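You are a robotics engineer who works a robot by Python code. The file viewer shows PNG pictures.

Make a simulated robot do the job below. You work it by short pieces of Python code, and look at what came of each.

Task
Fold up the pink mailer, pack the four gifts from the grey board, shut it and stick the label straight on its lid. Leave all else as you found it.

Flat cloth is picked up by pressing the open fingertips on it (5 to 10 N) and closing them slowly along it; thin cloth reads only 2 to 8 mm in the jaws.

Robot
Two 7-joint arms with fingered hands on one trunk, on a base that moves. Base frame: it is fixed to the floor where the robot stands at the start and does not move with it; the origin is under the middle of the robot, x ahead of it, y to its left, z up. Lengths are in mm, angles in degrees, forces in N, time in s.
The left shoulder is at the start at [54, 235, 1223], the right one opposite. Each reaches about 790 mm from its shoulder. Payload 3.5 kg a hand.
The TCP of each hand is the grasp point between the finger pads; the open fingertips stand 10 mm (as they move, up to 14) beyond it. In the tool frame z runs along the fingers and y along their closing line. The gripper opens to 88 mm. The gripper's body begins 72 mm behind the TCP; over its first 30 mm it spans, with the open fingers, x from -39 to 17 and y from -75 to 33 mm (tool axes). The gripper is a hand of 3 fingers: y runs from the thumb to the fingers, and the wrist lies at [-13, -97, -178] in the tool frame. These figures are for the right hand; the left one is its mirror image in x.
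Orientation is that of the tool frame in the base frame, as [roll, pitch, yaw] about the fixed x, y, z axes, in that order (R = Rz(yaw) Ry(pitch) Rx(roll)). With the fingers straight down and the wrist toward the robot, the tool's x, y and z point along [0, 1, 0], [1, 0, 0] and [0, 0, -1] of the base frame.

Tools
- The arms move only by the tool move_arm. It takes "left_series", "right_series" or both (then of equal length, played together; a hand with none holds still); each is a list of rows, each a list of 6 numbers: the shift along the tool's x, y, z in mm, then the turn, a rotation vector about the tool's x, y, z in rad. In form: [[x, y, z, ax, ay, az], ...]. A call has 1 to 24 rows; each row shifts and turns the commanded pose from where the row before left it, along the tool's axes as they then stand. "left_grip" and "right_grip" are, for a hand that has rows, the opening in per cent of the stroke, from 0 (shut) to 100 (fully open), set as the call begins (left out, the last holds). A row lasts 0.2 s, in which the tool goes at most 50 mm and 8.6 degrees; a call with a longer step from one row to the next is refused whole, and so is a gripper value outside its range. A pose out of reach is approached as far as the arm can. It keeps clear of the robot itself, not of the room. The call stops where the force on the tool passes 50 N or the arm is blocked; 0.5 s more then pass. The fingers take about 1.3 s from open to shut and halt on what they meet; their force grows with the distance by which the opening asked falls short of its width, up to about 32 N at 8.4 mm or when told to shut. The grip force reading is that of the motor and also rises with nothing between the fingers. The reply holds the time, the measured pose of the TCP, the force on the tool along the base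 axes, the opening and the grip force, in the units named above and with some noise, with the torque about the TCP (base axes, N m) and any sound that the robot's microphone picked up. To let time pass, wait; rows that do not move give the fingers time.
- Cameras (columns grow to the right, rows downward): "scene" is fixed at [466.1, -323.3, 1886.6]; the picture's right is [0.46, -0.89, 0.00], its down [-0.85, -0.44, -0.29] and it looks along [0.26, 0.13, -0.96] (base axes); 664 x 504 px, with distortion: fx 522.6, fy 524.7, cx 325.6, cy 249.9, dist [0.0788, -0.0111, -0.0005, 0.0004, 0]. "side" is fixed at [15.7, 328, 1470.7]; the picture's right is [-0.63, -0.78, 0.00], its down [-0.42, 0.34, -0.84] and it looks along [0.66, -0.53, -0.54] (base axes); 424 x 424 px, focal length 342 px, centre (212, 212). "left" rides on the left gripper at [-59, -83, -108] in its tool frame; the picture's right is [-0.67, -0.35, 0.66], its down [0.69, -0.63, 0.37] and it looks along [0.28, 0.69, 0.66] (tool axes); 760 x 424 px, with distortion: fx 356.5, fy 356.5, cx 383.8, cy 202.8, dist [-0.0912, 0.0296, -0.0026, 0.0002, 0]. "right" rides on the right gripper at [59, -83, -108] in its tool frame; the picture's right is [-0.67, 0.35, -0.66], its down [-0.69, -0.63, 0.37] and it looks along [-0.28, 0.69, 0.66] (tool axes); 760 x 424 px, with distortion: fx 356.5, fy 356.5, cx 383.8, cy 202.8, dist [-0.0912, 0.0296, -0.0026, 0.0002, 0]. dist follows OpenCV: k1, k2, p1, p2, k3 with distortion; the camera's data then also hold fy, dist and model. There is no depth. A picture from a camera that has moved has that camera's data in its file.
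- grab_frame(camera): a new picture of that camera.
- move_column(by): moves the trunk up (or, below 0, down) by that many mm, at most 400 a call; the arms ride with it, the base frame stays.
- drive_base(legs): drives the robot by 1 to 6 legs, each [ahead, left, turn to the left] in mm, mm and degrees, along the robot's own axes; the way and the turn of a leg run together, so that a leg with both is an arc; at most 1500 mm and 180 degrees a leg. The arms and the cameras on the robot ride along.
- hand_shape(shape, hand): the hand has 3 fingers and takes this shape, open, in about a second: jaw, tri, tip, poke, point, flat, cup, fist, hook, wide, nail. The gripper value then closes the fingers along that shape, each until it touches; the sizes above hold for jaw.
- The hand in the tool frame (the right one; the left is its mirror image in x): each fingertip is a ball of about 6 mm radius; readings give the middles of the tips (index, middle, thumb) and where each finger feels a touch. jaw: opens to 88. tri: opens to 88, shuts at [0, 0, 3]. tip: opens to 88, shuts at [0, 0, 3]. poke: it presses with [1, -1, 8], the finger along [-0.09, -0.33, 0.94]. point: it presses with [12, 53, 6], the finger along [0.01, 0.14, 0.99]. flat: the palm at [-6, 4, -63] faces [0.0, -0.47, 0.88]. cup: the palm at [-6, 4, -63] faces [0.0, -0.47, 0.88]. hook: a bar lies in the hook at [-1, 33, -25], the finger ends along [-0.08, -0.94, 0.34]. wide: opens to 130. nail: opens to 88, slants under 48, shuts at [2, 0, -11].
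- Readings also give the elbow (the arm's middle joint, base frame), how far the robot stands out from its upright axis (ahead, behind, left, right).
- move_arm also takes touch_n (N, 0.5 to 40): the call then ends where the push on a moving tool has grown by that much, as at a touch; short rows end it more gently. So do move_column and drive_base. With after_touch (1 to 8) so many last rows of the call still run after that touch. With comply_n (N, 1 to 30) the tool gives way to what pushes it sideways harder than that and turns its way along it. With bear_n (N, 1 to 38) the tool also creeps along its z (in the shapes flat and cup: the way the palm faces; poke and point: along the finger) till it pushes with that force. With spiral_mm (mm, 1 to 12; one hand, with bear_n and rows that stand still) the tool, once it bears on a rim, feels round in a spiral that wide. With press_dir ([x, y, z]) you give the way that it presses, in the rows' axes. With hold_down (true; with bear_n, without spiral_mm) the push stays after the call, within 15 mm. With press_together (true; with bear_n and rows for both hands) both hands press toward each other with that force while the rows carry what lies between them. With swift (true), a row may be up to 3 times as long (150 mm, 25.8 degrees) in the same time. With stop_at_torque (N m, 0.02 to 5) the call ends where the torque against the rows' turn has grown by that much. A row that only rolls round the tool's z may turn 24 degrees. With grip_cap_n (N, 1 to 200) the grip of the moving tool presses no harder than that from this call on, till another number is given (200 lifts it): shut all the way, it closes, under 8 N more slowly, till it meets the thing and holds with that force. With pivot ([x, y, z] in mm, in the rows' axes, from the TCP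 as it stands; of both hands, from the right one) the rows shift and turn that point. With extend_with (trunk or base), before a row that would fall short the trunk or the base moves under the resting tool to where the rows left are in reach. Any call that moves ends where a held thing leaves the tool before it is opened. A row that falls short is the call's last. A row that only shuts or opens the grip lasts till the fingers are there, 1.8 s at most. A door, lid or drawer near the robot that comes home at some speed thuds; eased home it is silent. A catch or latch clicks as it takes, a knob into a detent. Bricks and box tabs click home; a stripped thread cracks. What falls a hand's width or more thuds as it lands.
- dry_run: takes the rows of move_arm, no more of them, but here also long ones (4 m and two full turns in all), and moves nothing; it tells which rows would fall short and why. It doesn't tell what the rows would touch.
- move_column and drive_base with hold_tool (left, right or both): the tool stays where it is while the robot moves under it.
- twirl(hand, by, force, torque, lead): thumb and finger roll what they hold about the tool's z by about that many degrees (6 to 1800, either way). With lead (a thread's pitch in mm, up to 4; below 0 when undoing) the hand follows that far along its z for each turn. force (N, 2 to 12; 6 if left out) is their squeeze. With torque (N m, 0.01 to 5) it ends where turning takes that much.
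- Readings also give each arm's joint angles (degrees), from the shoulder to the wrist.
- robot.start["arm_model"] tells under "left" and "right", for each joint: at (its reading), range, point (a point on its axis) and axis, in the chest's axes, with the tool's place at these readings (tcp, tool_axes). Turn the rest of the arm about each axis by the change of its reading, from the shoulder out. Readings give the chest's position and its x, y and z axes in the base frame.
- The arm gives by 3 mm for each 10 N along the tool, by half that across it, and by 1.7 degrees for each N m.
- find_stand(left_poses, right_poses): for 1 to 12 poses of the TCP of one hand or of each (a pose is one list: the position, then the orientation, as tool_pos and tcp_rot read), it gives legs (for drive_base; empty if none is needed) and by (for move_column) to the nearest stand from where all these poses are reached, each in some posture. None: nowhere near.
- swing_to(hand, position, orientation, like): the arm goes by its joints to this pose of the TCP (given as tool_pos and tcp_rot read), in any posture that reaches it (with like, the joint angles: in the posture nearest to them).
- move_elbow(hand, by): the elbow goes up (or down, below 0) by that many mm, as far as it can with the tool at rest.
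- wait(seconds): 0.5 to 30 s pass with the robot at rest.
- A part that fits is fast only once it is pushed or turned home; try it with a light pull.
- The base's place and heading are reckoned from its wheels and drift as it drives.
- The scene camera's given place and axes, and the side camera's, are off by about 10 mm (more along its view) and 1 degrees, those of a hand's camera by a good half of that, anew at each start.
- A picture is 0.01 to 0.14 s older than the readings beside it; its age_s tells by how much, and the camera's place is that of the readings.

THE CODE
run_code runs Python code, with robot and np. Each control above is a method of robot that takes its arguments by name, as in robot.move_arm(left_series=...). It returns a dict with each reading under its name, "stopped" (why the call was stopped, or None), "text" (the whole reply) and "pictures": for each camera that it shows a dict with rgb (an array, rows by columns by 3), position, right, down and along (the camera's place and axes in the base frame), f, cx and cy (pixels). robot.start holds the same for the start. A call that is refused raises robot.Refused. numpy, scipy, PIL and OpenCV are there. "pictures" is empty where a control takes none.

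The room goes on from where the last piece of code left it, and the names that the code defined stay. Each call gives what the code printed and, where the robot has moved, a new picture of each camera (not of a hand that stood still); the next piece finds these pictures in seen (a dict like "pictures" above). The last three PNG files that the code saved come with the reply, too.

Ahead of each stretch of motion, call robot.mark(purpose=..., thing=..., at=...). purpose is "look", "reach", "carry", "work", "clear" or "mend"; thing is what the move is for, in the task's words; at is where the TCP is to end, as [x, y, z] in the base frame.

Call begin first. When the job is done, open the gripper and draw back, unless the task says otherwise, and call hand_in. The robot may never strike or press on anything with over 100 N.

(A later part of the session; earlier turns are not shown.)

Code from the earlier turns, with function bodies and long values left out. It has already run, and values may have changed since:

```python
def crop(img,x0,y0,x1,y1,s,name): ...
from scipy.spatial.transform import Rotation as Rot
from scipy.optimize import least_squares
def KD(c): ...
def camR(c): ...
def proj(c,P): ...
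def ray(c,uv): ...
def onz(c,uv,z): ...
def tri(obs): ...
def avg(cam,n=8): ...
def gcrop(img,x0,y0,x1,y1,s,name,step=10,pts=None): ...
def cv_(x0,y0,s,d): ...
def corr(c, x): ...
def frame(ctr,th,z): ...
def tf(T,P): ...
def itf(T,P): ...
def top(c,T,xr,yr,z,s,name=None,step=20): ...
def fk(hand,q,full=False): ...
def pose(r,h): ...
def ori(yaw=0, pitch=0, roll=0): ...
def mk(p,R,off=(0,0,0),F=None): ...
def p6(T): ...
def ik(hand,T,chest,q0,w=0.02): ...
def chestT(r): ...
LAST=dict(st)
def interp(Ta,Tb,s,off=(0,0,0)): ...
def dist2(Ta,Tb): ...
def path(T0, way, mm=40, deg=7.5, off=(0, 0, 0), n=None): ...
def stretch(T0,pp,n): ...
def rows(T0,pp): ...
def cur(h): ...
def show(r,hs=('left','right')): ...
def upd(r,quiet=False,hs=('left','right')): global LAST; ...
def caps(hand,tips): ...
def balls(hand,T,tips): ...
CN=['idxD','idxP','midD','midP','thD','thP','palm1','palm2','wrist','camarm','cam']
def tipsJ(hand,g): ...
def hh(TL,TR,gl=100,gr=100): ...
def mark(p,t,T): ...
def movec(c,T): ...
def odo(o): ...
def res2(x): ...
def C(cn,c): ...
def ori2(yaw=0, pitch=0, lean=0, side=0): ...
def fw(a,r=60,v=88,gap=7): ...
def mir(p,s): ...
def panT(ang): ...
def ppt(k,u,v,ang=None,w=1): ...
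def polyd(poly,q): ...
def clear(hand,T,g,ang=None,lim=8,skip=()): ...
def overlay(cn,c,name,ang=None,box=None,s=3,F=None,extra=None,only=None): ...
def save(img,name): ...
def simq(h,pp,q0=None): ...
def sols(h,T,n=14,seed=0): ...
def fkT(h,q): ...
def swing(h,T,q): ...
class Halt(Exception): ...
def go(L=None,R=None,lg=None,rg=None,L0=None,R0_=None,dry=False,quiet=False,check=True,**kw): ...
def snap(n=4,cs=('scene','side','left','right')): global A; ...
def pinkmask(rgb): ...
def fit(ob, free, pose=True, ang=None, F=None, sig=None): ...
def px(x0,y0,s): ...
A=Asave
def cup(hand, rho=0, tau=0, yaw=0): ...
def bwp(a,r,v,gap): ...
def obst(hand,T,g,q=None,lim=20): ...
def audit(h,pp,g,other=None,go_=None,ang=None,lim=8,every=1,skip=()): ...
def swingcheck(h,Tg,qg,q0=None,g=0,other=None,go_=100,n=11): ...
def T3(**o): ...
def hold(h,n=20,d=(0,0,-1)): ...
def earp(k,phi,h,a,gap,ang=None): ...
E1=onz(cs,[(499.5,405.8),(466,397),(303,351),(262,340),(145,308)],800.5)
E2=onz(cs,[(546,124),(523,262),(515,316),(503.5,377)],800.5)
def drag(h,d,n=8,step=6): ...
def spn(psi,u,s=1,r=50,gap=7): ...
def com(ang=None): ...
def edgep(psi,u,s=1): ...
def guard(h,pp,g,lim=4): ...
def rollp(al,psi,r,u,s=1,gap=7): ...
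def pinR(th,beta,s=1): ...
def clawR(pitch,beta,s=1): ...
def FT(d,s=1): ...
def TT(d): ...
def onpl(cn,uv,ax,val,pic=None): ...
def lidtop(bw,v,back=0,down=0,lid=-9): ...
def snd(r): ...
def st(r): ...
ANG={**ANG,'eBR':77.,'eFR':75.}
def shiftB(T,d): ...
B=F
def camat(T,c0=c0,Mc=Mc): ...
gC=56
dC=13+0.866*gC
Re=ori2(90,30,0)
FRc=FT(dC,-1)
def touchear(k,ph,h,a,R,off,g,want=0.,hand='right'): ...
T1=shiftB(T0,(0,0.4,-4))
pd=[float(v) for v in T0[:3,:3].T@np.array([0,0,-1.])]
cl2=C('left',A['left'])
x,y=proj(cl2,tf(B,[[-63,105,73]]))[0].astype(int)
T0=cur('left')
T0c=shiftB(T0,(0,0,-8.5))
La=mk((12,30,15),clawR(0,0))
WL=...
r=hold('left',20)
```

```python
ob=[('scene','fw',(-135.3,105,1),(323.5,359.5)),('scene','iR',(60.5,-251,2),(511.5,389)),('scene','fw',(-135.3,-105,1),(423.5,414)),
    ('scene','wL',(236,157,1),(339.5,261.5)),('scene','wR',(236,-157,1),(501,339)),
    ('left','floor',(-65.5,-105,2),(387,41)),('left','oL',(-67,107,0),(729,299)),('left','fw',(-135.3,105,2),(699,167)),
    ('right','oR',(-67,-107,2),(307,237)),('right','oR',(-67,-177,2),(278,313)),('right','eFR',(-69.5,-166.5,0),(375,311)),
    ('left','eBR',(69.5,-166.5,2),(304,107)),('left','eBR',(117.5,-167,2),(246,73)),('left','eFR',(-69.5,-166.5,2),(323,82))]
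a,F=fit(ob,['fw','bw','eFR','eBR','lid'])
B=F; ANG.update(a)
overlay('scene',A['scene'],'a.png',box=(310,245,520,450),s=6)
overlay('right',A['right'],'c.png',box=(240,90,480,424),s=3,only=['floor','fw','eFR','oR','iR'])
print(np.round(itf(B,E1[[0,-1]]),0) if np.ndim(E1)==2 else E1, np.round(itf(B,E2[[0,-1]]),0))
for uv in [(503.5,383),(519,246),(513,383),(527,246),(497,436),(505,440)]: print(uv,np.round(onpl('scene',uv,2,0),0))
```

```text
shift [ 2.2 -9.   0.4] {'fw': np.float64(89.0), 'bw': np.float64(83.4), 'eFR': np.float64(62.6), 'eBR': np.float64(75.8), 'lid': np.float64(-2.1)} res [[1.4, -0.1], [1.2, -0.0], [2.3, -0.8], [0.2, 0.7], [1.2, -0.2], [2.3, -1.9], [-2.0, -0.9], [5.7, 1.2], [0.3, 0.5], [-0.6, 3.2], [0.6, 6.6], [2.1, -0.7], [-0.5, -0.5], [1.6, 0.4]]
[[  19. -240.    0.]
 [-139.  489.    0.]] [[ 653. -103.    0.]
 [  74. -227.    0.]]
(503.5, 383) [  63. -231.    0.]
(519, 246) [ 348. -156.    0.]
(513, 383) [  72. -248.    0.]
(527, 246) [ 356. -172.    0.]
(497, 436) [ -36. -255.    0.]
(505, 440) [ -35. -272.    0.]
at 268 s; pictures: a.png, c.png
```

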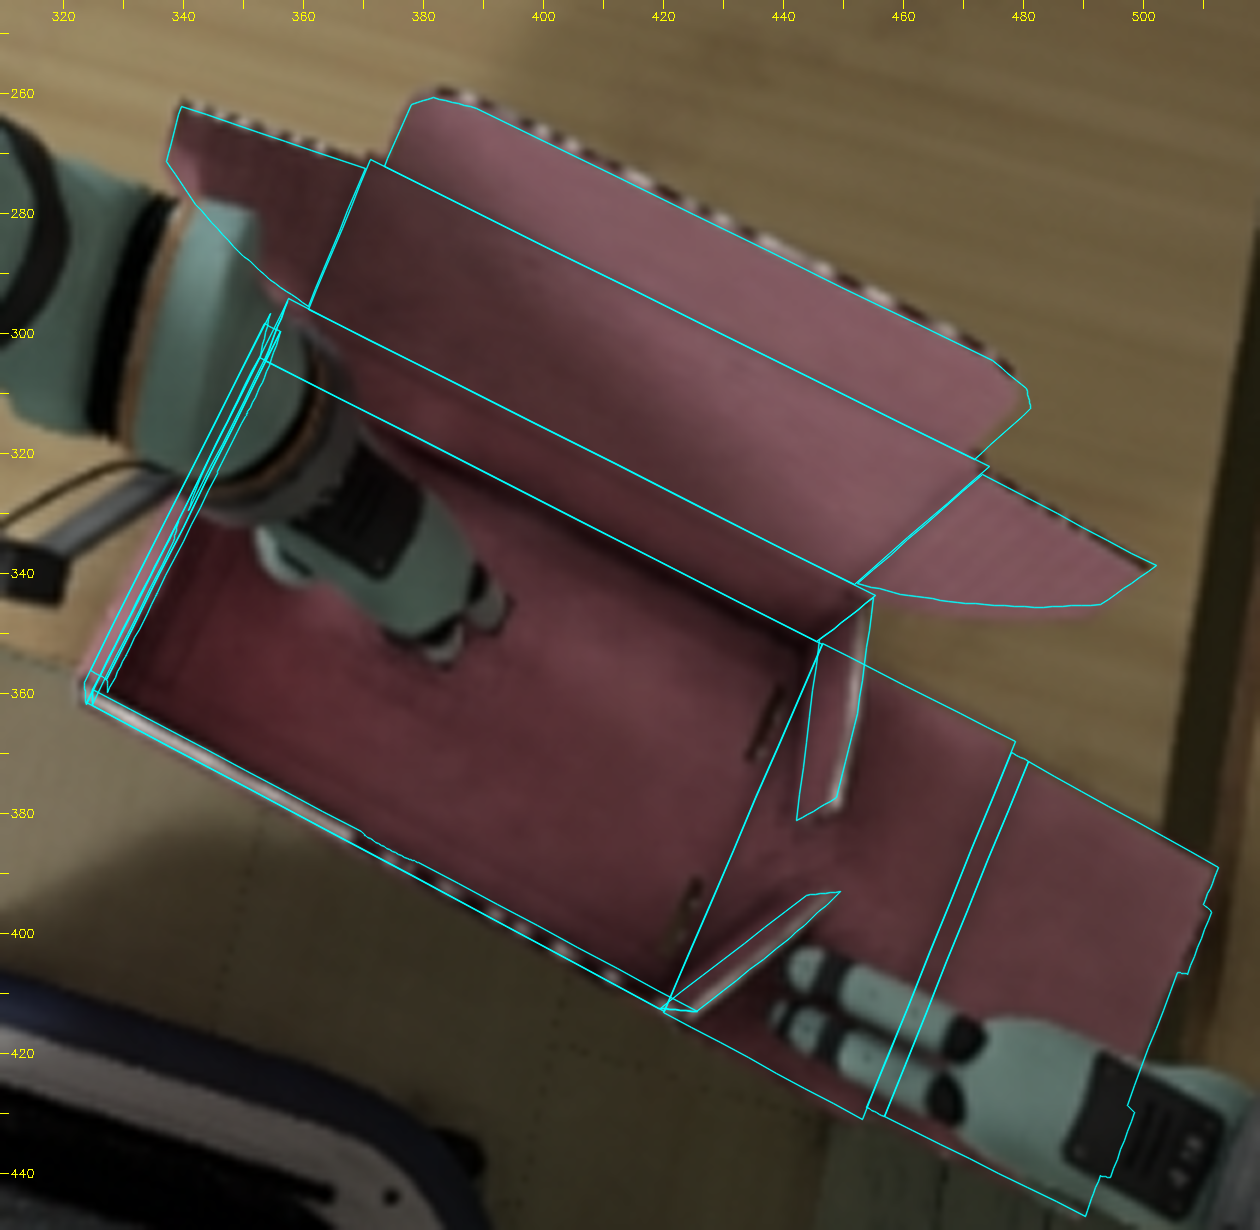

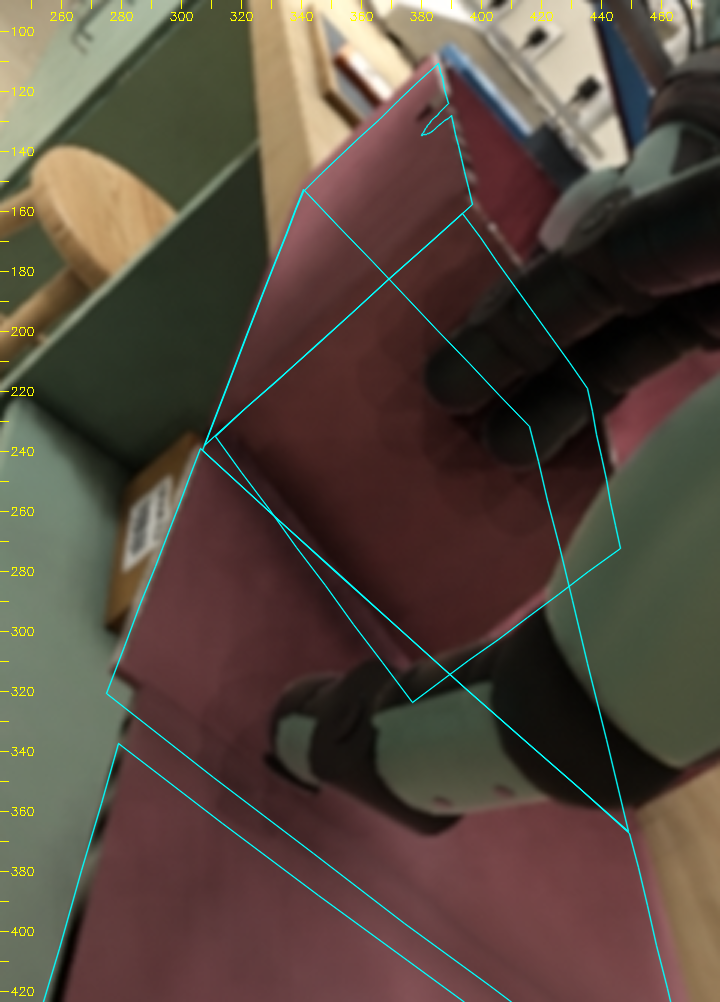

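```python
B=B@frame((-0.5,2.2),0,0)
an={**ANG}
TL=cur('left'); T0=cur('right')
PH=(66,78,91,104,116,126,135)
EB=[touchear('eFR',ph,50,42,Re,FRc,gC) for ph in PH]
MIDR=(-9,dC/2,3)
def panp(al,r,u,gap=7):
    a=np.radians(al); return np.array([u,-(107+r*np.cos(a)+gap*np.sin(a)),1+r*np.sin(a)-gap*np.cos(a)])
def tab2(h,T,g):
    P,r,I=balls(h,T,tipsJ(h,g)); Q=itf(Bt2,P); d=np.hypot(np.maximum(Q[:,1],0),np.maximum(Q[:,2],0))-r; return round(float(d.min())),CN[I[d.argmin()]]
p1=tf(B,onpl('scene',(513,383),2,0)); p2=tf(B,onpl('scene',(527,246),2,0)); p1=np.ravel(p1); p2=np.ravel(p2)
Bt2=np.eye(4); d=(p2-p1)/np.linalg.norm(p2-p1); Bt2[:3,0]=d; Bt2[:3,1]=np.cross([0,0,1],d); Bt2[:3,3]=p1
RB=[mk((-27,-112,54),ori2(90,30,5),FRc),mk((-33,-142,54),ori2(90,30,13),FRc),mk((-58,-162,45),ori2(90,29,21),MIDR),mk((-84,-166,26),ori2(90,28,29),MIDR),mk((-84,-166,0),ori2(90,28,37),MIDR),mk((-76,-166,-12),ori2(90,28,38),MIDR)]
W1=EB+RB
for T,ph,q in zip(W1,PH+(100,77,77,77,77,77),simq('right',W1)): print(np.round(itf(B,tf(T,MIDR))),clear('right',T,gC,{**an,'eFR':ph},lim=8),tab2('right',T,gC),q[0],q[1])
seq=[(-3,59,-68,38,28),(4,59,-64,38,28),(13,60,-62,38,29),(23,61,-61,37,31),(33,63,-60,35,34),(43,66,-59,32,38),(52,72,-57,27,43),(60,80,-54,21,48),(68,90,-48,15,52),(75,99,-39,9,54),(81,106,-27,4,54),(86,110,-13,1,53),(89,112,3,0,51)]
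W2=[mk(panp(al,r_,u),ori2(90,pt,ln),MIDR) for al,r_,u,ln,pt in seq]
print()
for T,s,q in zip(W2,seq,simq('right',W1+W2)[len(W1):]): print(s[0],np.round(itf(B,tf(T,MIDR))),clear('right',T,gC,{**an,'oR':max(0,s[0]),'eFR':max(77,s[0]),'eBR':max(76,s[0])},lim=3),tab2('right',T,gC),q[0],q[1])
```

```text
[ -26. -131.   52.] [('eFR', 'midD', -0.0)] (66, 'cam') [-6, 52, -18, 110, 129, -62, -68] 0.0
[ -21. -123.   52.] [('eFR', 'midD', 0.0)] (67, 'cam') [-4, 51, -19, 110, 127, -61, -66] 0.0
[ -18. -112.   52.] [('eFR', 'idxD', -0.0)] (68, 'cam') [-3, 50, -20, 110, 125, -60, -65] 0.0
[ -17. -104.   52.] [('eFR', 'idxD', 0.0)] (70, 'cam') [-2, 49, -21, 110, 124, -59, -64] 0.0
[-18. -96.  52.] [('eFR', 'idxD', 0.0)] (72, 'cam') [-1, 49, -22, 111, 122, -58, -63] 0.0
[-20. -90.  52.] [('eFR', 'idxD', -0.0)] (75, 'cam') [-1, 48, -23, 111, 121, -57, -62] 0.0
[-22. -84.  52.] [('eFR', 'idxD', -0.0)] (77, 'cam') [0, 48, -24, 112, 120, -57, -61] 0.0
[ -20. -112.   55.] [('eFR', 'idxD', 5.2)] (65, 'cam') [-5, 49, -19, 112, 123, -59, -69] 0.0
[ -26. -142.   56.] [] (53, 'cam') [-12, 49, -12, 114, 125, -60, -79] 0.0
[ -58. -162.   45.] [('iR', 'thD', 5.3)] (34, 'cam') [-22, 45, -7, 117, 124, -61, -92] 0.0
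[ -84. -166.   26.] [] (6, 'cam') [-29, 39, -5, 117, 121, -61, -105] 0.0
[ -84. -166.    0.] [] (-27, 'cam') [-29, 32, -4, 111, 122, -63, -119] 0.0
[ -76. -166.  -12.] [('oR', 'midD', 7.4)] (-27, 'cam') [-28, 31, -4, 108, 123, -64, -121] 0.0

-3 [ -68. -166.   -9.] [('oR', 'midD', -0.9)] (-27, 'cam') [-26, 31, -4, 108, 123, -64, -120] 0.0
4 [ -64. -166.   -2.] [('oR', 'midD', -5.8)] (-27, 'cam') [-26, 32, -4, 109, 123, -64, -119] 0.0
13 [ -62. -167.    8.] [('oR', 'midD', -5.9), ('sR', 'midD', 1.1)] (-27, 'cam') [-26, 33, -4, 110, 124, -64, -118] 0.0
23 [ -61. -166.   18.] [('oR', 'midD', -5.4), ('sR', 'midD', -1.1)] (-20, 'cam') [-25, 35, -4, 110, 127, -66, -116] 0.0
33 [ -60. -164.   29.] [('oR', 'midD', -5.4), ('sR', 'midD', -3.5), ('iR', 'midD', -1.4)] (-13, 'cam') [-24, 36, -4, 110, 131, -68, -114] 0.0
43 [ -59. -160.   41.] [('oR', 'midD', -3.3), ('sR', 'midD', -4.8), ('iR', 'midD', -4.9)] (-8, 'cam') [-22, 38, -5, 108, 136, -71, -111] 0.0
52 [ -57. -157.   53.] [('oR', 'midD', -0.2), ('sR', 'midD', -1.8), ('iR', 'midD', -4.6)] (-2, 'cam') [-19, 40, -6, 106, 143, -74, -107] 0.0
60 [ -54. -153.   67.] [('sR', 'midD', 0.6), ('iR', 'midP', -4.2)] (4, 'cam') [-16, 41, -8, 103, 150, -78, -103] 0.0
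68 [ -48. -147.   82.] [('iR', 'midD', -0.5)] (15, 'cam') [-13, 42, -10, 102, 155, -79, -98] 0.0
75 [ -39. -139.   95.] [('iR', 'midD', -0.5)] (29, 'cam') [-11, 43, -12, 102, 158, -78, -92] 0.0
81 [ -27. -130.  105.] [('iR', 'midD', -0.5)] (44, 'cam') [-8, 45, -13, 103, 158, -75, -87] 0.0
86 [ -13. -122.  110.] [('iR', 'midD', -0.5)] (57, 'cam') [-5, 46, -15, 103, 156, -72, -83] 0.0
89 [   3. -116.  113.] [('iR', 'idxD', -0.5)] (66, 'cam') [-2, 47, -16, 102, 155, -70, -80] 0.0
at 268 s; pictures: none, as the robot has not moved
```

```python
RB=[mk((-27,-110,56),ori2(90,24,3),FRc),mk((-32,-140,58),ori2(89,18,8),FRc),mk((-48,-158,54),ori2(88,12,13),MIDR),mk((-70,-164,42),ori2(87,7,19),MIDR),mk((-84,-165,24),ori2(86,3,26),MIDR),mk((-85,-165,3),ori2(85,0,33),MIDR),mk((-78,-165,-10),ori2(85,0,37),MIDR)]
W1=EB+RB
for T,ph,q in list(zip(W1,PH+(100,77,77,77,77,77,77),simq('right',W1)))[6:]: print(np.round(itf(B,tf(T,MIDR))),clear('right',T,gC,{**an,'eFR':ph},lim=8),tab2('right',T,gC),q[0],q[1])
seq=[(-4,58,-69,37,0,85),(3,58,-65,37,1,85),(12,59,-63,37,4,85),(22,60,-62,36,9,86),(32,62,-61,34,15,87),(42,65,-60,31,22,88),(51,70,-59,28,29,89),(58,77,-57,24,36,90),(65,85,-55,19,42,90),(71,93,-50,14,48,90),(77,101,-41,9,52,90),(82,107,-28,4,54,90),(86,110,-13,1,53,90),(89,112,3,0,51,90)]
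W2=[mk(panp(al,r_,u),ori2(yw,pt,ln),MIDR) for al,r_,u,ln,pt,yw in seq]
print()
for T,s,q in zip(W2,seq,simq('right',W1+W2)[len(W1):]): print(s[0],np.round(itf(B,tf(T,MIDR))),clear('right',T,gC,{**an,'oR':max(0,s[0]),'eFR':max(77,s[0]),'eBR':max(76,s[0])},lim=3),tab2('right',T,gC),q[0],q[1])
print([np.round(dist2(a_,b_),1).tolist() for a_,b_ in zip([T0]+W1+W2,W1+W2)])
```

```text
[-22. -84.  52.] [('eFR', 'idxD', -0.0)] (77, 'cam') [0, 48, -24, 112, 120, -57, -61] 0.0
[ -20. -110.   56.] [('eFR', 'idxD', 3.2)] (87, 'cam') [-2, 53, -22, 116, 115, -56, -58] 0.0
[ -25. -140.   59.] [] (79, 'thD') [-7, 58, -18, 122, 107, -53, -55] 0.0
[ -48. -158.   54.] [] (68, 'thD') [-16, 59, -14, 130, 93, -50, -51] 0.0
[ -70. -164.   42.] [] (64, 'thD') [-25, 53, -12, 135, 77, -50, -48] 0.0
[ -84. -165.   24.] [] (62, 'thD') [-32, 45, -13, 137, 62, -48, -53] 0.0
[ -85. -165.    3.] [] (48, 'cam') [-35, 38, -15, 134, 52, -40, -61] 0.0
[ -78. -165.  -10.] [('oR', 'midD', 7.9)] (31, 'cam') [-35, 37, -17, 130, 49, -33, -67] 0.0

-4 [ -69. -164.  -10.] [('oR', 'midD', 0.2)] (30, 'cam') [-33, 37, -17, 129, 50, -34, -66] 0.0
3 [ -65. -165.   -3.] [('oR', 'midD', -5.6)] (30, 'cam') [-33, 39, -17, 130, 52, -34, -66] 0.0
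12 [ -63. -166.    6.] [('oR', 'midD', -6.4)] (28, 'cam') [-32, 44, -17, 129, 57, -29, -69] 0.0
22 [ -62. -165.   17.] [('oR', 'midD', -6.4), ('sR', 'midD', 2.2)] (26, 'cam') [-28, 54, -21, 128, 68, -22, -75] 0.0
32 [ -61. -163.   28.] [('oR', 'midD', -6.0), ('sR', 'midD', -1.5)] (26, 'cam') [-27, 55, -18, 126, 94, -26, -95] 0.0
42 [ -60. -160.   39.] [('oR', 'midD', -5.1), ('sR', 'midD', -4.9), ('iR', 'midD', -2.5)] (28, 'cam') [-26, 53, -14, 123, 114, -37, -104] 0.0
51 [ -59. -156.   51.] [('oR', 'midD', -1.0), ('sR', 'midD', -3.8), ('iR', 'midD', -5.5)] (29, 'cam') [-23, 52, -13, 119, 127, -47, -107] 0.0
58 [ -57. -154.   63.] [('oR', 'midD', 2.4), ('sR', 'midD', -0.4), ('iR', 'midD', -5.3)] (29, 'cam') [-20, 51, -13, 115, 138, -56, -107] 0.0
65 [ -55. -149.   75.] [('iR', 'midP', -4.7)] (31, 'cam') [-16, 51, -14, 111, 147, -62, -104] 0.0
71 [ -50. -144.   87.] [('iR', 'midD', -0.5)] (32, 'cam') [-13, 50, -15, 107, 155, -68, -101] 0.0
77 [ -41. -137.   98.] [('iR', 'midD', -0.5)] (38, 'cam') [-10, 50, -17, 105, 160, -70, -97] 0.0
82 [ -28. -129.  106.] [('iR', 'midD', -0.5)] (46, 'cam') [-7, 50, -19, 103, 162, -70, -93] 0.0
86 [ -13. -122.  110.] [('iR', 'midD', -0.5)] (57, 'cam') [-3, 50, -20, 103, 161, -68, -89] 0.0
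89 [   3. -116.  113.] [('iR', 'idxD', -0.5)] (66, 'cam') [0, 51, -21, 102, 160, -65, -86] 0.0
[[15.3, 0.6], [10.3, 0.0], [11.1, 0.0], [8.1, 0.0], [7.7, 0.0], [6.6, 0.0], [6.1, 0.0], [28.2, 6.7], [31.6, 7.8], [29.8, 7.8], [25.8, 7.7], [22.9, 7.9], [21.3, 7.5], [15.6, 4.0], [9.0, 0.0], [8.0, 1.0], [8.7, 3.0], [9.4, 5.1], [9.6, 6.3], [10.1, 7.6], [10.5, 7.6], [10.3, 8.1], [12.0, 7.8], [12.6, 7.8], [15.3, 6.4], [16.0, 5.4], [16.1, 3.2], [16.7, 2.2]]
at 268 s; pictures: none, as the robot has not moved
```

```python
go(R=W1,dry=True)
mark('work','right front ear of the mailer',EB[-1])
r=go(R=EB+[EB[-1]]); snd(r)
mark('reach','right side wall of the mailer',RB[-1])
r=go(R=RB,R0_=EB[-1]); snd(r)
snap(6)
an={**ANG,'eFR':77}
overlay('scene',A['scene'],'a.png',ang=an,box=(310,245,520,450),s=6)
overlay('right',A['right'],'c.png',ang=an,s=2,only=['floor','fw','eFR','oR','iR','sR'])
```

```text
every row is in reach
right fingertips at the last pose, as now bent (base frame): [[538.0, -556.0, 782.0], [549.0, -556.0, 790.0], [537.0, -617.0, 782.0]]
t 270.3 stopped None
right tcpB [ -29.6 -111.8   39. ] F [ 1.5 -0.6 -0.2] w 49.5 ff 0.0 tipsB [[-33.9, -84.6, 51.5], [-21.2, -83.5, 51.6], [-29.2, -136.9, 21.1]] q [-0.0, 48.0, -24.0, 113.0, 119.0, -56.0, -61.0] elb [387.0, -855.0, 996.0]
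  > left_still pressing with: 20
  > left_touch: [[-7.9, 17.7, 8.3], [7.9, 16.2, 9.3], [-4.3, -19.4, 9.9]]
  > right_touch: [[9.1, 35.9, 3.7], -, -]
  > right joints allow a turn about the tool's z of: [110.0, -290.0]
SOUND: []
t 272.3 stopped None
right tcpB [ -88.8 -194.8  -14.4] F [ 0.1 -0.8  0.1] w 50.1 ff 0.1 tipsB [[-88.7, -163.6, -18.9], [-78.2, -164.8, -10.3], [-88.7, -225.4, -18.2]] q [-34.0, 41.0, -19.0, 130.0, 44.0, -31.0, -62.0] elb [211.0, -845.0, 1018.0]
  > left_still pressing with: 20
  > left_touch: [[-8.0, 17.6, 9.1], [8.2, 15.8, 9.3], [-4.5, -20.2, 10.2]]
  > right joints allow a turn about the tool's z of: [90.0, -220.0]
SOUND: []
at 272 s; pictures: scene, right, side, a.png, c.png
```

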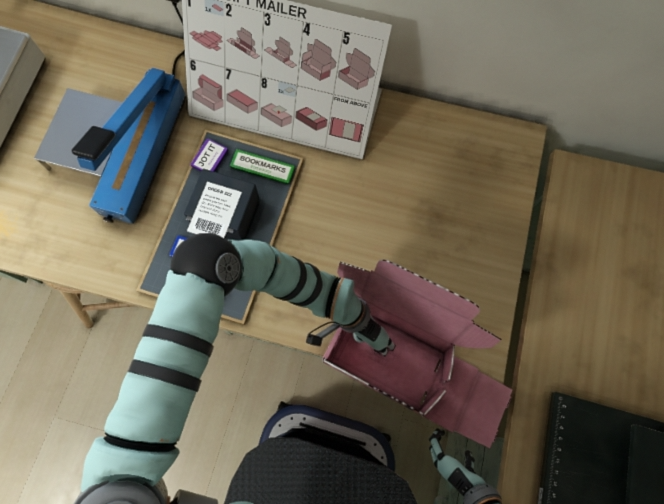

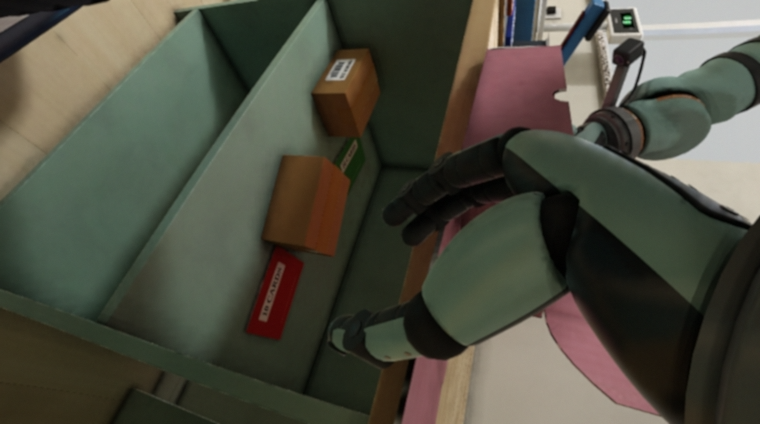

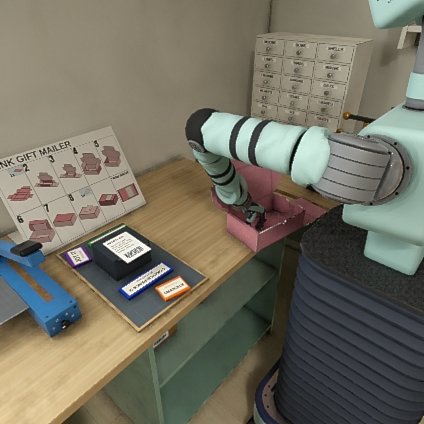

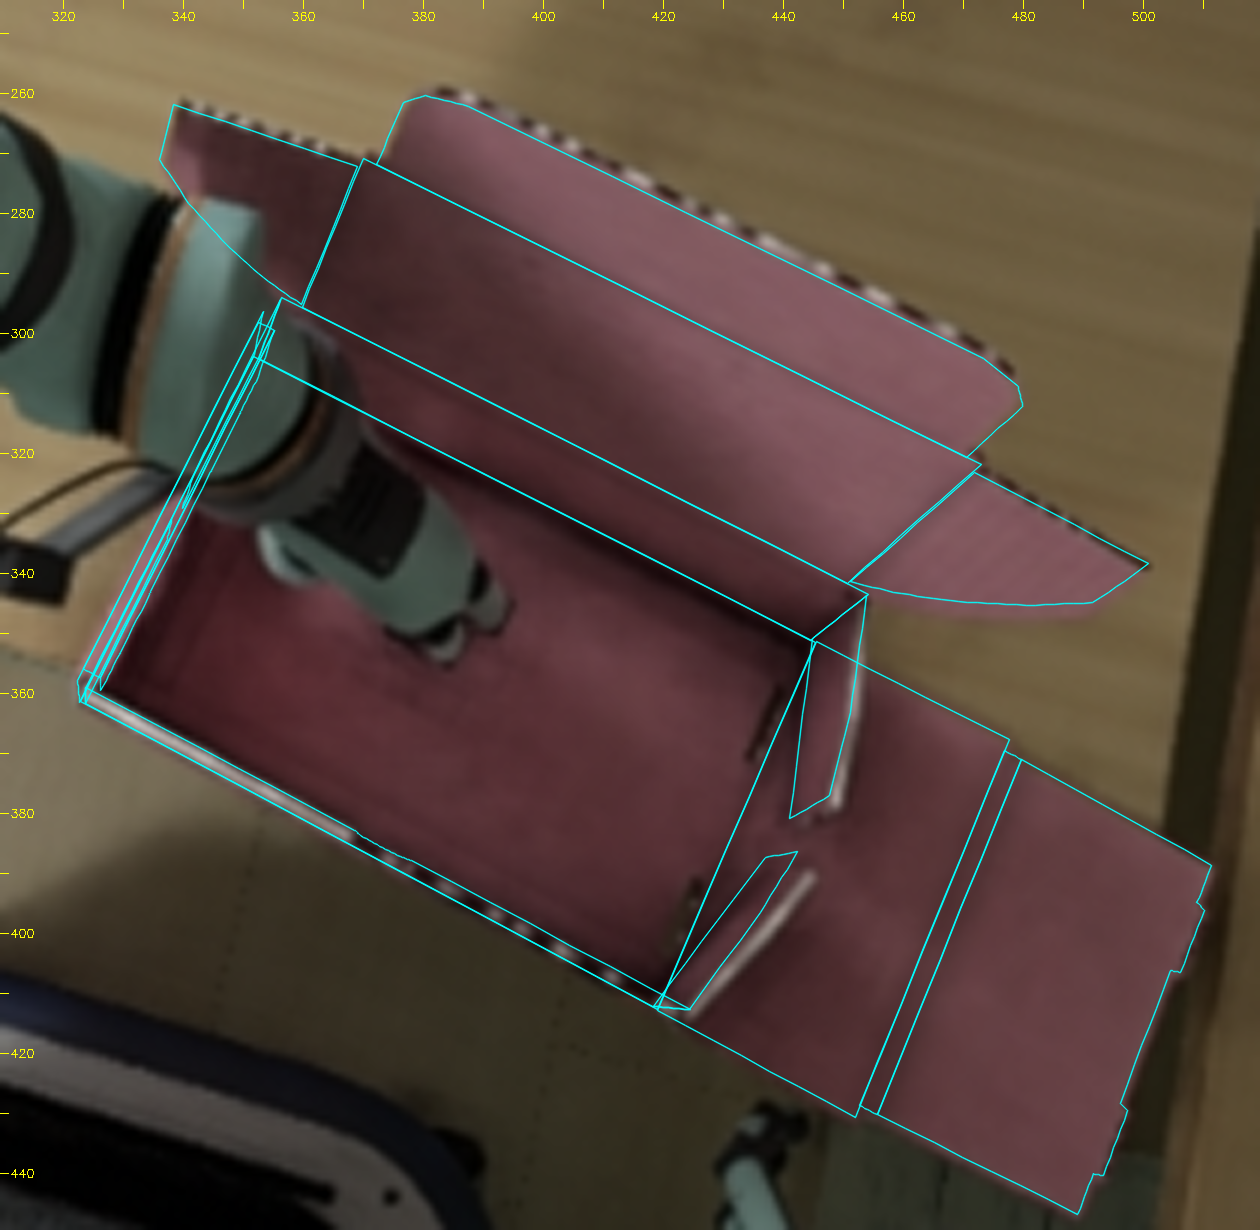

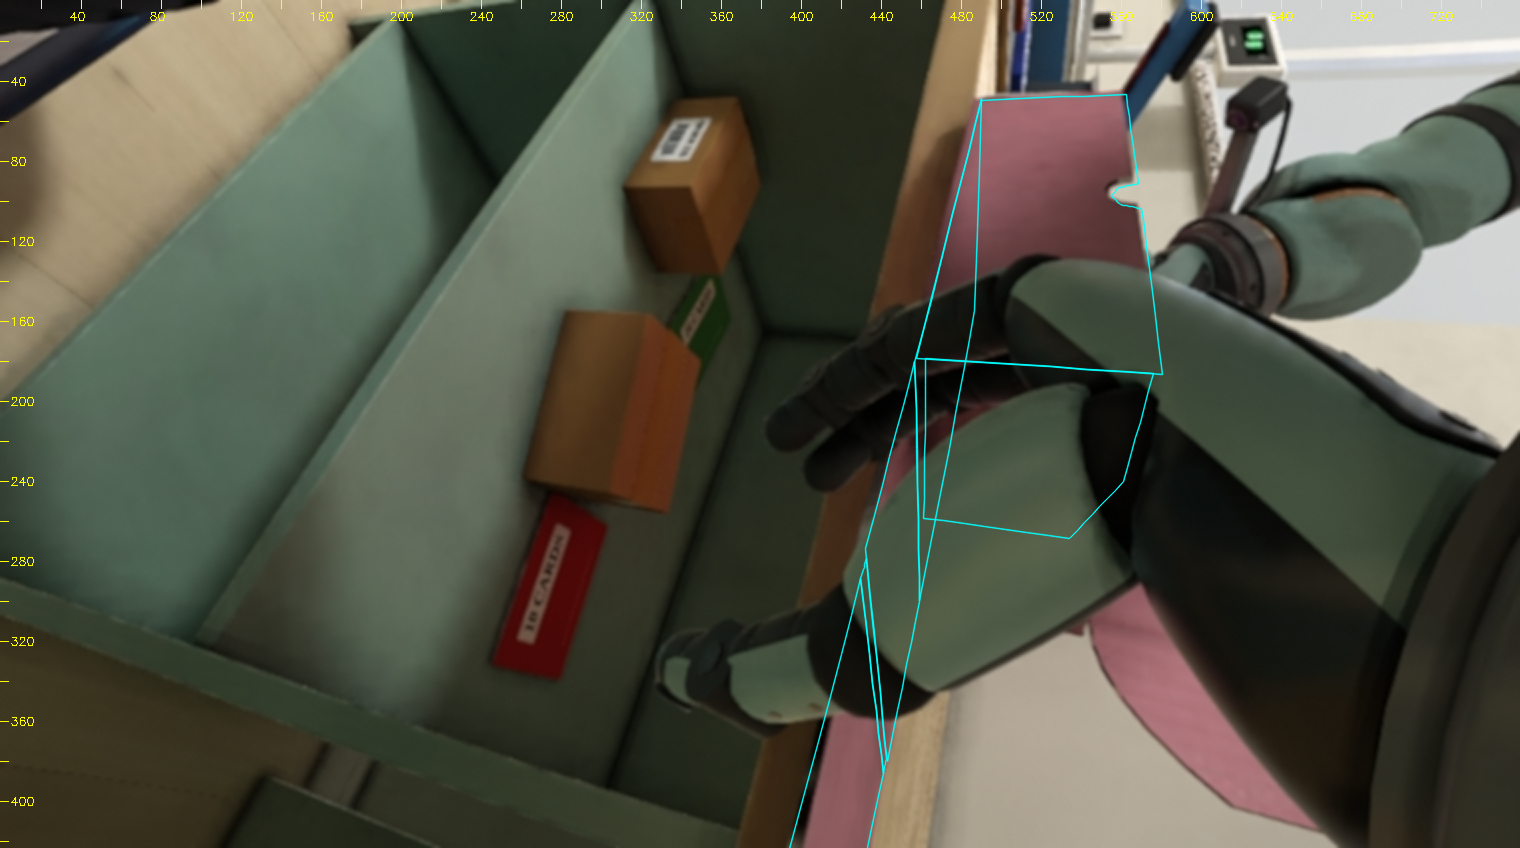

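```python
mark('work','right side wall of the mailer',W2[5])
r=go(R=W2[:6],touch_n=10); snd(r)
snap(6)
an={**ANG,'eFR':85,'eBR':85,'oR':48}
overlay('scene',A['scene'],'a.png',ang=an,box=(310,245,520,450),s=6)
overlay('right',A['right'],'c.png',ang=an,s=2,only=['floor','fw','eFR','oR','iR','sR'])
gcrop(A['left']['rgb'],150,0,450,200,4,'b.png',10)
```

```text
t 274.9 stopped None
right tcpB [ -62.9 -191.8   24. ] F [-2.  -2.8 -6.6] w 48.7 ff 0.0 tipsB [[-70.7, -161.5, 28.6], [-58.4, -165.4, 35.4], [-56.1, -219.2, 11.6]] q [14.0, 84.0, -72.0, 125.0, 51.0, 19.0, -56.0] elb [436.0, -924.0, 1149.0]
  > left_still pressing with: 20
  > left_touch: [[-7.9, 15.6, 7.5], [7.9, 13.0, 7.9], [-3.6, -21.0, 10.7]]
  > right_touch: [-, [-13.1, 31.5, 5.5], -]
  > right joints allow a turn about the tool's z of: [320.0, -220.0]
SOUND: []
at 275 s; pictures: scene, right, left, side, a.png, c.png, b.png
```

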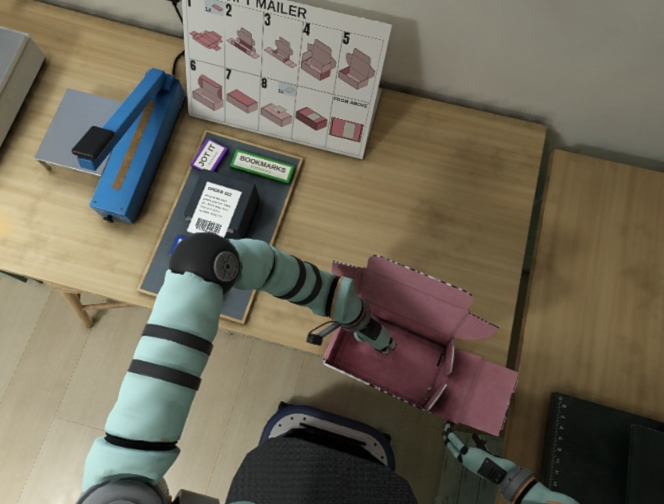

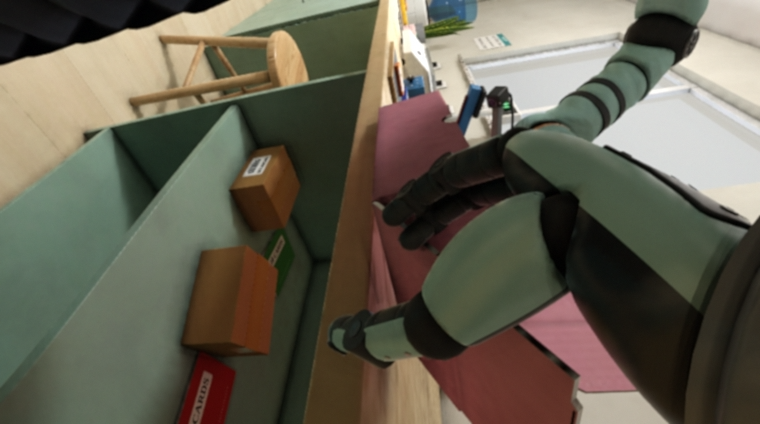

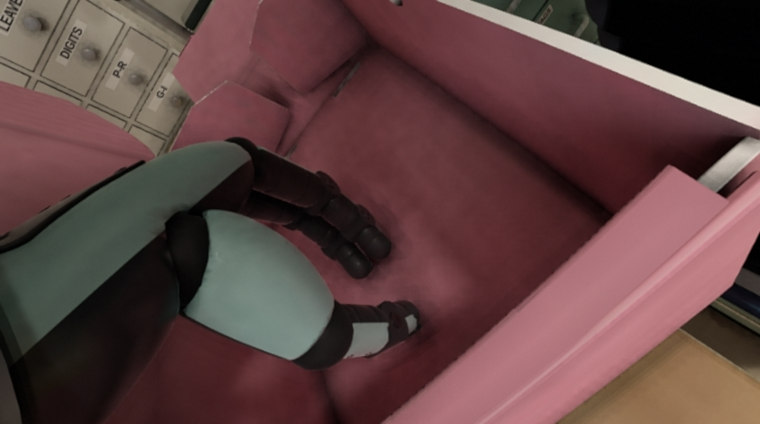

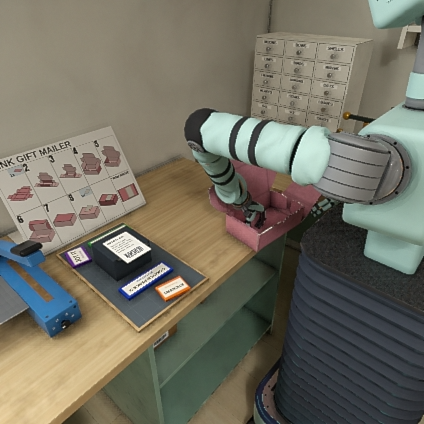

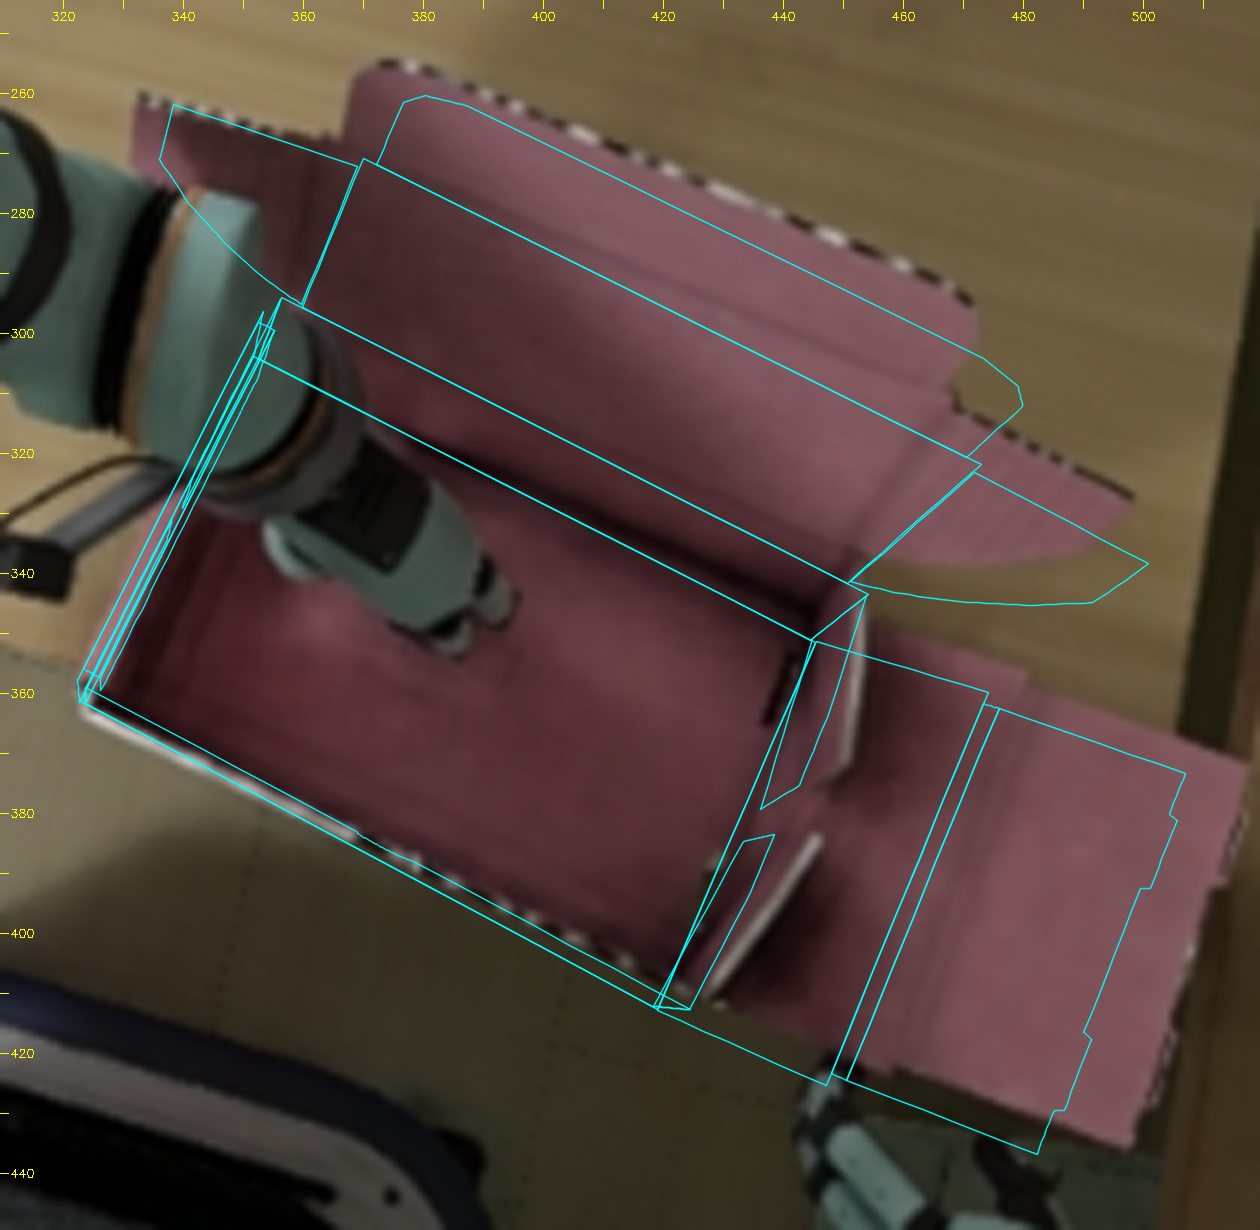

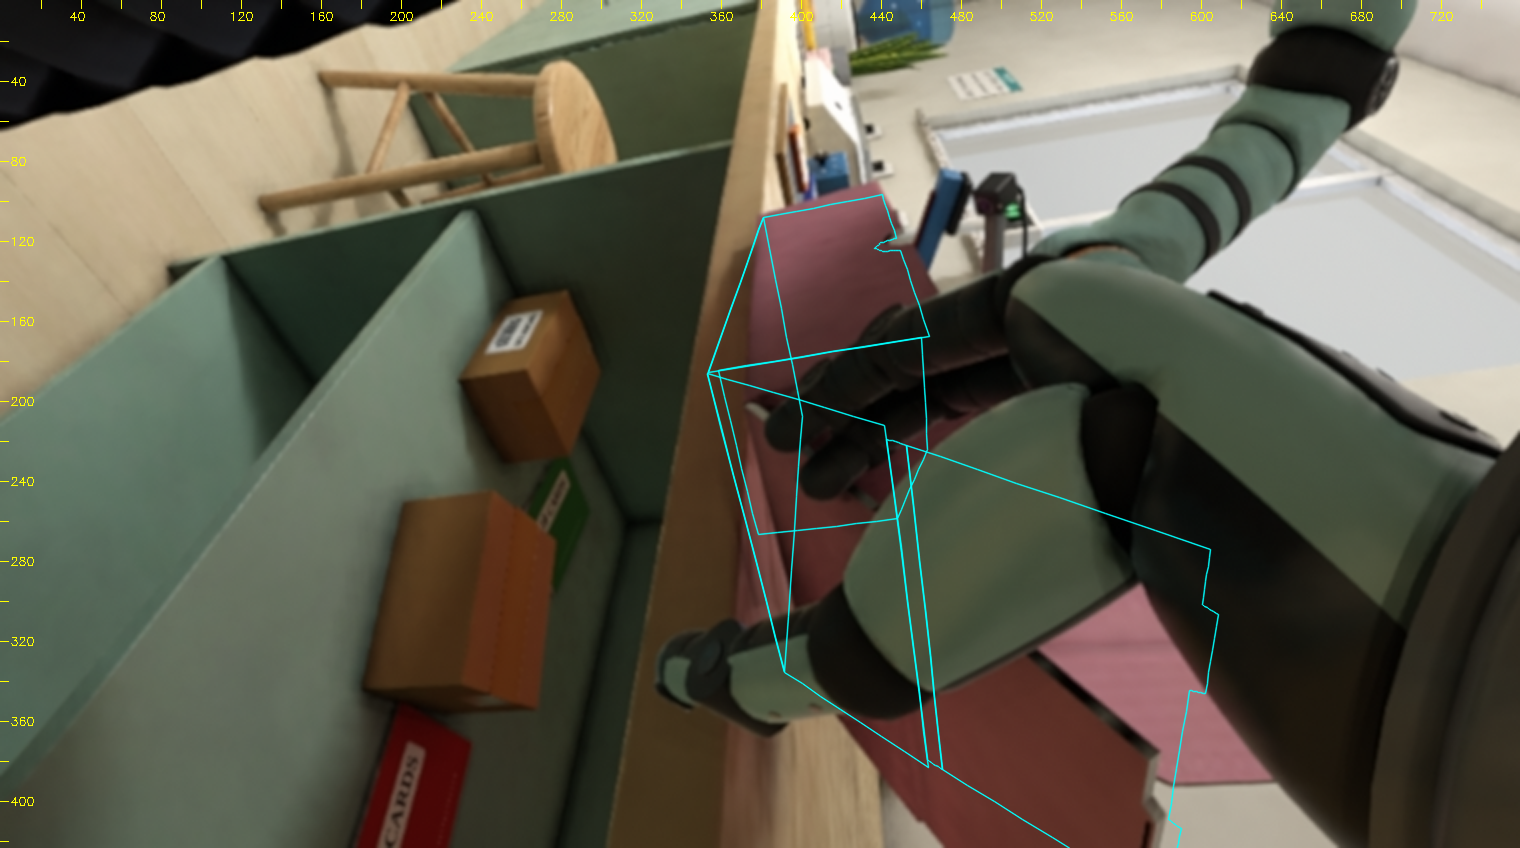

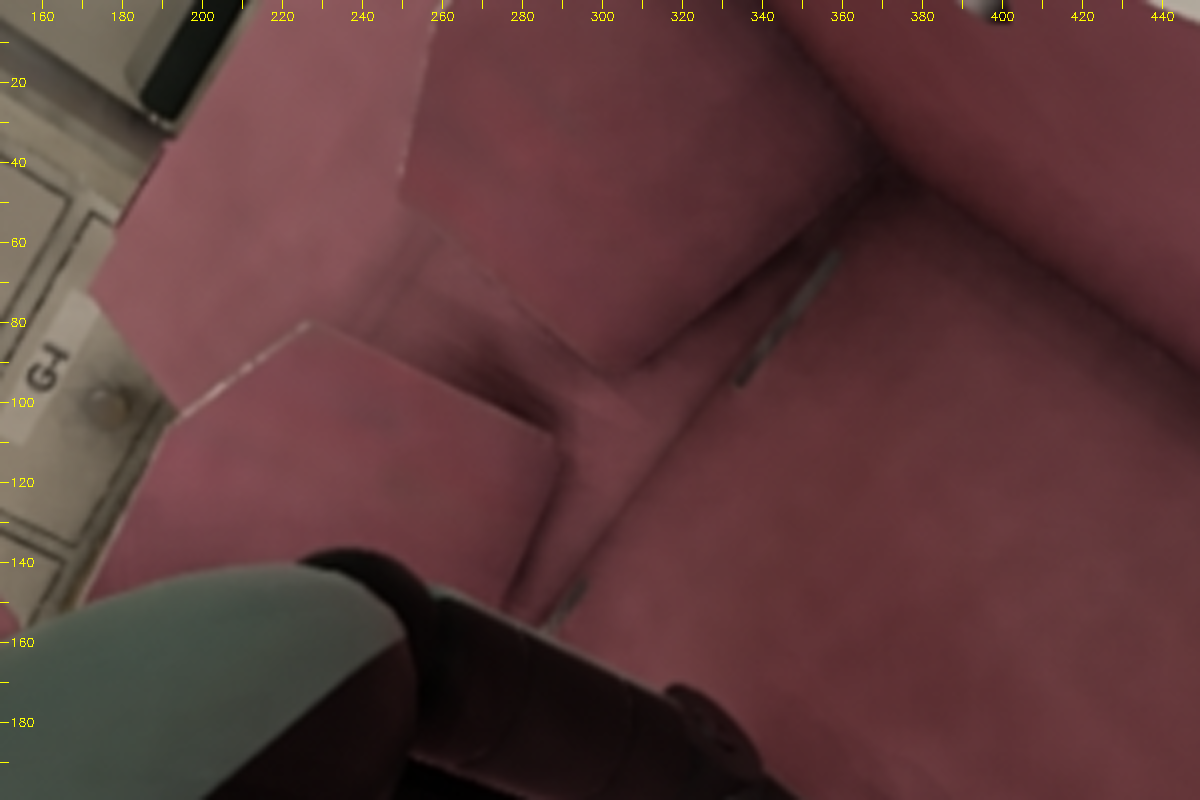

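```python
def fit6(ob,free,ang=None,F=None,w6=0.02):
    ang=dict(ANG if ang is None else ang); F0=B if F is None else F; CC={k:C(k,A[k]) for k in A}
    def un(x):
        a=dict(ang)
        for i,k in enumerate(free): a[k]=x[6+i]
        M=np.eye(4); M[:3,:3]=Rot.from_euler('xyz',x[3:6],degrees=True).as_matrix(); M[:3,3]=x[:3]
        return a,F0@M
    def f(x):
        a,F=un(x); T=panT(a); r=[]
        for cn,k,p,uv in ob: r+=list((proj(CC[cn],tf(F@T[k],[p[0],p[1],p[2] if len(p)>2 else 1.5]))[0]-np.array(uv))*(1 if cn in('scene','side') else 0.5))
        return np.r_[r,x[:6]*w6,0.005*(x[6:]-[ang[k] for k in free])]
    s=least_squares(f,np.r_[np.zeros(6),[ang[k] for k in free]],loss='soft_l1'); a,F=un(s.x)
    print('pose',np.round(s.x[:6],1),{k:round(float(a[k]),1) for k in free},'res',np.round(s.fun[:2*len(ob)].reshape(-1,2),1).tolist()); return a,F
ob=[('scene','fw',(-135.3,105,1),(323.5,362.5)),('scene','fw',(-135.3,-105,1),(427.5,410.5)),('scene','iR',(60.5,-251,2),(517.5,372)),('scene','iR',(-60.5,-251,2),(498,435.5)),
    ('scene','oR',(67,-177,2),(480.5,356.5)),('scene','oR',(-67,-177,2),(458.5,423.5)),('scene','wL',(236,157,1),(332.5,260)),('scene','wR',(236,-157,1),(498.5,327.5)),
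    ('scene','floor',(21,-101.5,2),(437.5,365)),('scene','floor',(49,-101.5,2),(442,353.5)),
    ('left','floor',(-65.5,-105,2),(371,44)),('left','floor',(-21,-101.5,2),(334.5,95)),('left','floor',(21,-101.5,2),(295.5,145)),('left','sL',(-63,183.5,0),(669,165)),
    ('left','eBR',(69.5,-166.5,2),(289,109)),('left','eBR',(117.5,-167,2),(227,80)),('left','eFR',(-69.5,-166.5,2),(304,93)),('left','eFR',(-117.5,-167,2),(249.5,48)),('left','iR',(60.5,-251,2),(171.5,72)),
    ('right','oR',(-67,-107,0),(374,203)),('right','oR',(-67,-177,0),(440,255)),('right','iR',(-60.5,-251,0),(578,376)),('right','fw',(-135.3,105,0),(439,90))]
a6,F6=fit6(ob,['fw','bw','eFR','eBR','lid','oR','sR'],ang={**ANG,'oR':30})
overlay('scene',A['scene'],'a.png',ang=a6,F=F6,box=(310,245,530,450),s=6)
overlay('right',A['right'],'c.png',ang=a6,F=F6,box=(320,60,640,424),s=3,only=['floor','fw','oR','iR','sR'])
print(np.round(itf(F6,tf(cur('right'),np.array(LAST['right_fingertips']))),1)); print(LAST['left_contact_force'],LAST['left_moment'],np.round(itf(F6,tf(cur('left'),np.array(LAST['left_fingertips']))),1))
for k,p in (('eFR',(-69.5,-166.5)),('eBR',(69.5,-166.5))): print(k,ppt(k,*p,a6,0).round(1), np.round(itf(panT(a6)['oR'],ppt(k,*p,a6,0)),1))
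```

```text
pose [ 6.1 -1.   7.5 -1.5  1.2  2.5] {'fw': 82.2, 'bw': 85.1, 'eFR': 77.2, 'eBR': 62.3, 'lid': -3.4, 'oR': 30.9, 'sR': 0.4} res [[0.2, -0.6], [0.3, 0.8], [0.9, -0.8], [-0.1, -0.8], [0.3, -0.6], [-0.9, -1.3], [2.5, -0.0], [2.9, 1.1], [-0.2, 0.4], [0.2, -0.9], [2.5, -3.0], [0.6, 0.2], [1.9, -0.4], [0.5, 0.2], [0.1, 0.8], [-0.4, -0.6], [0.8, 0.8], [-0.6, -1.5], [-0.7, -0.8], [-0.5, -0.3], [0.0, 0.8], [0.2, 2.2], [3.0, 0.6]]
[[ -84.2 -157.5   15.3]
 [ -72.2 -162.1   22.2]
 [ -71.8 -215.3   -3. ]]
[3.3, -1.2, 22.1] [-0.33, 0.09, 0.1] [[ 2.8 21.2  7.3]
 [17.2 20.7  6. ]
 [ 9.4 54.6  6.9]]
eFR [  -7.7 -119.6   12.1] [  -7.7 -123.5    4. ]
eBR [  13.  -134.5    8.6] [  13.  -134.5   -6.6]
at 275 s; pictures: a.png, c.png
```

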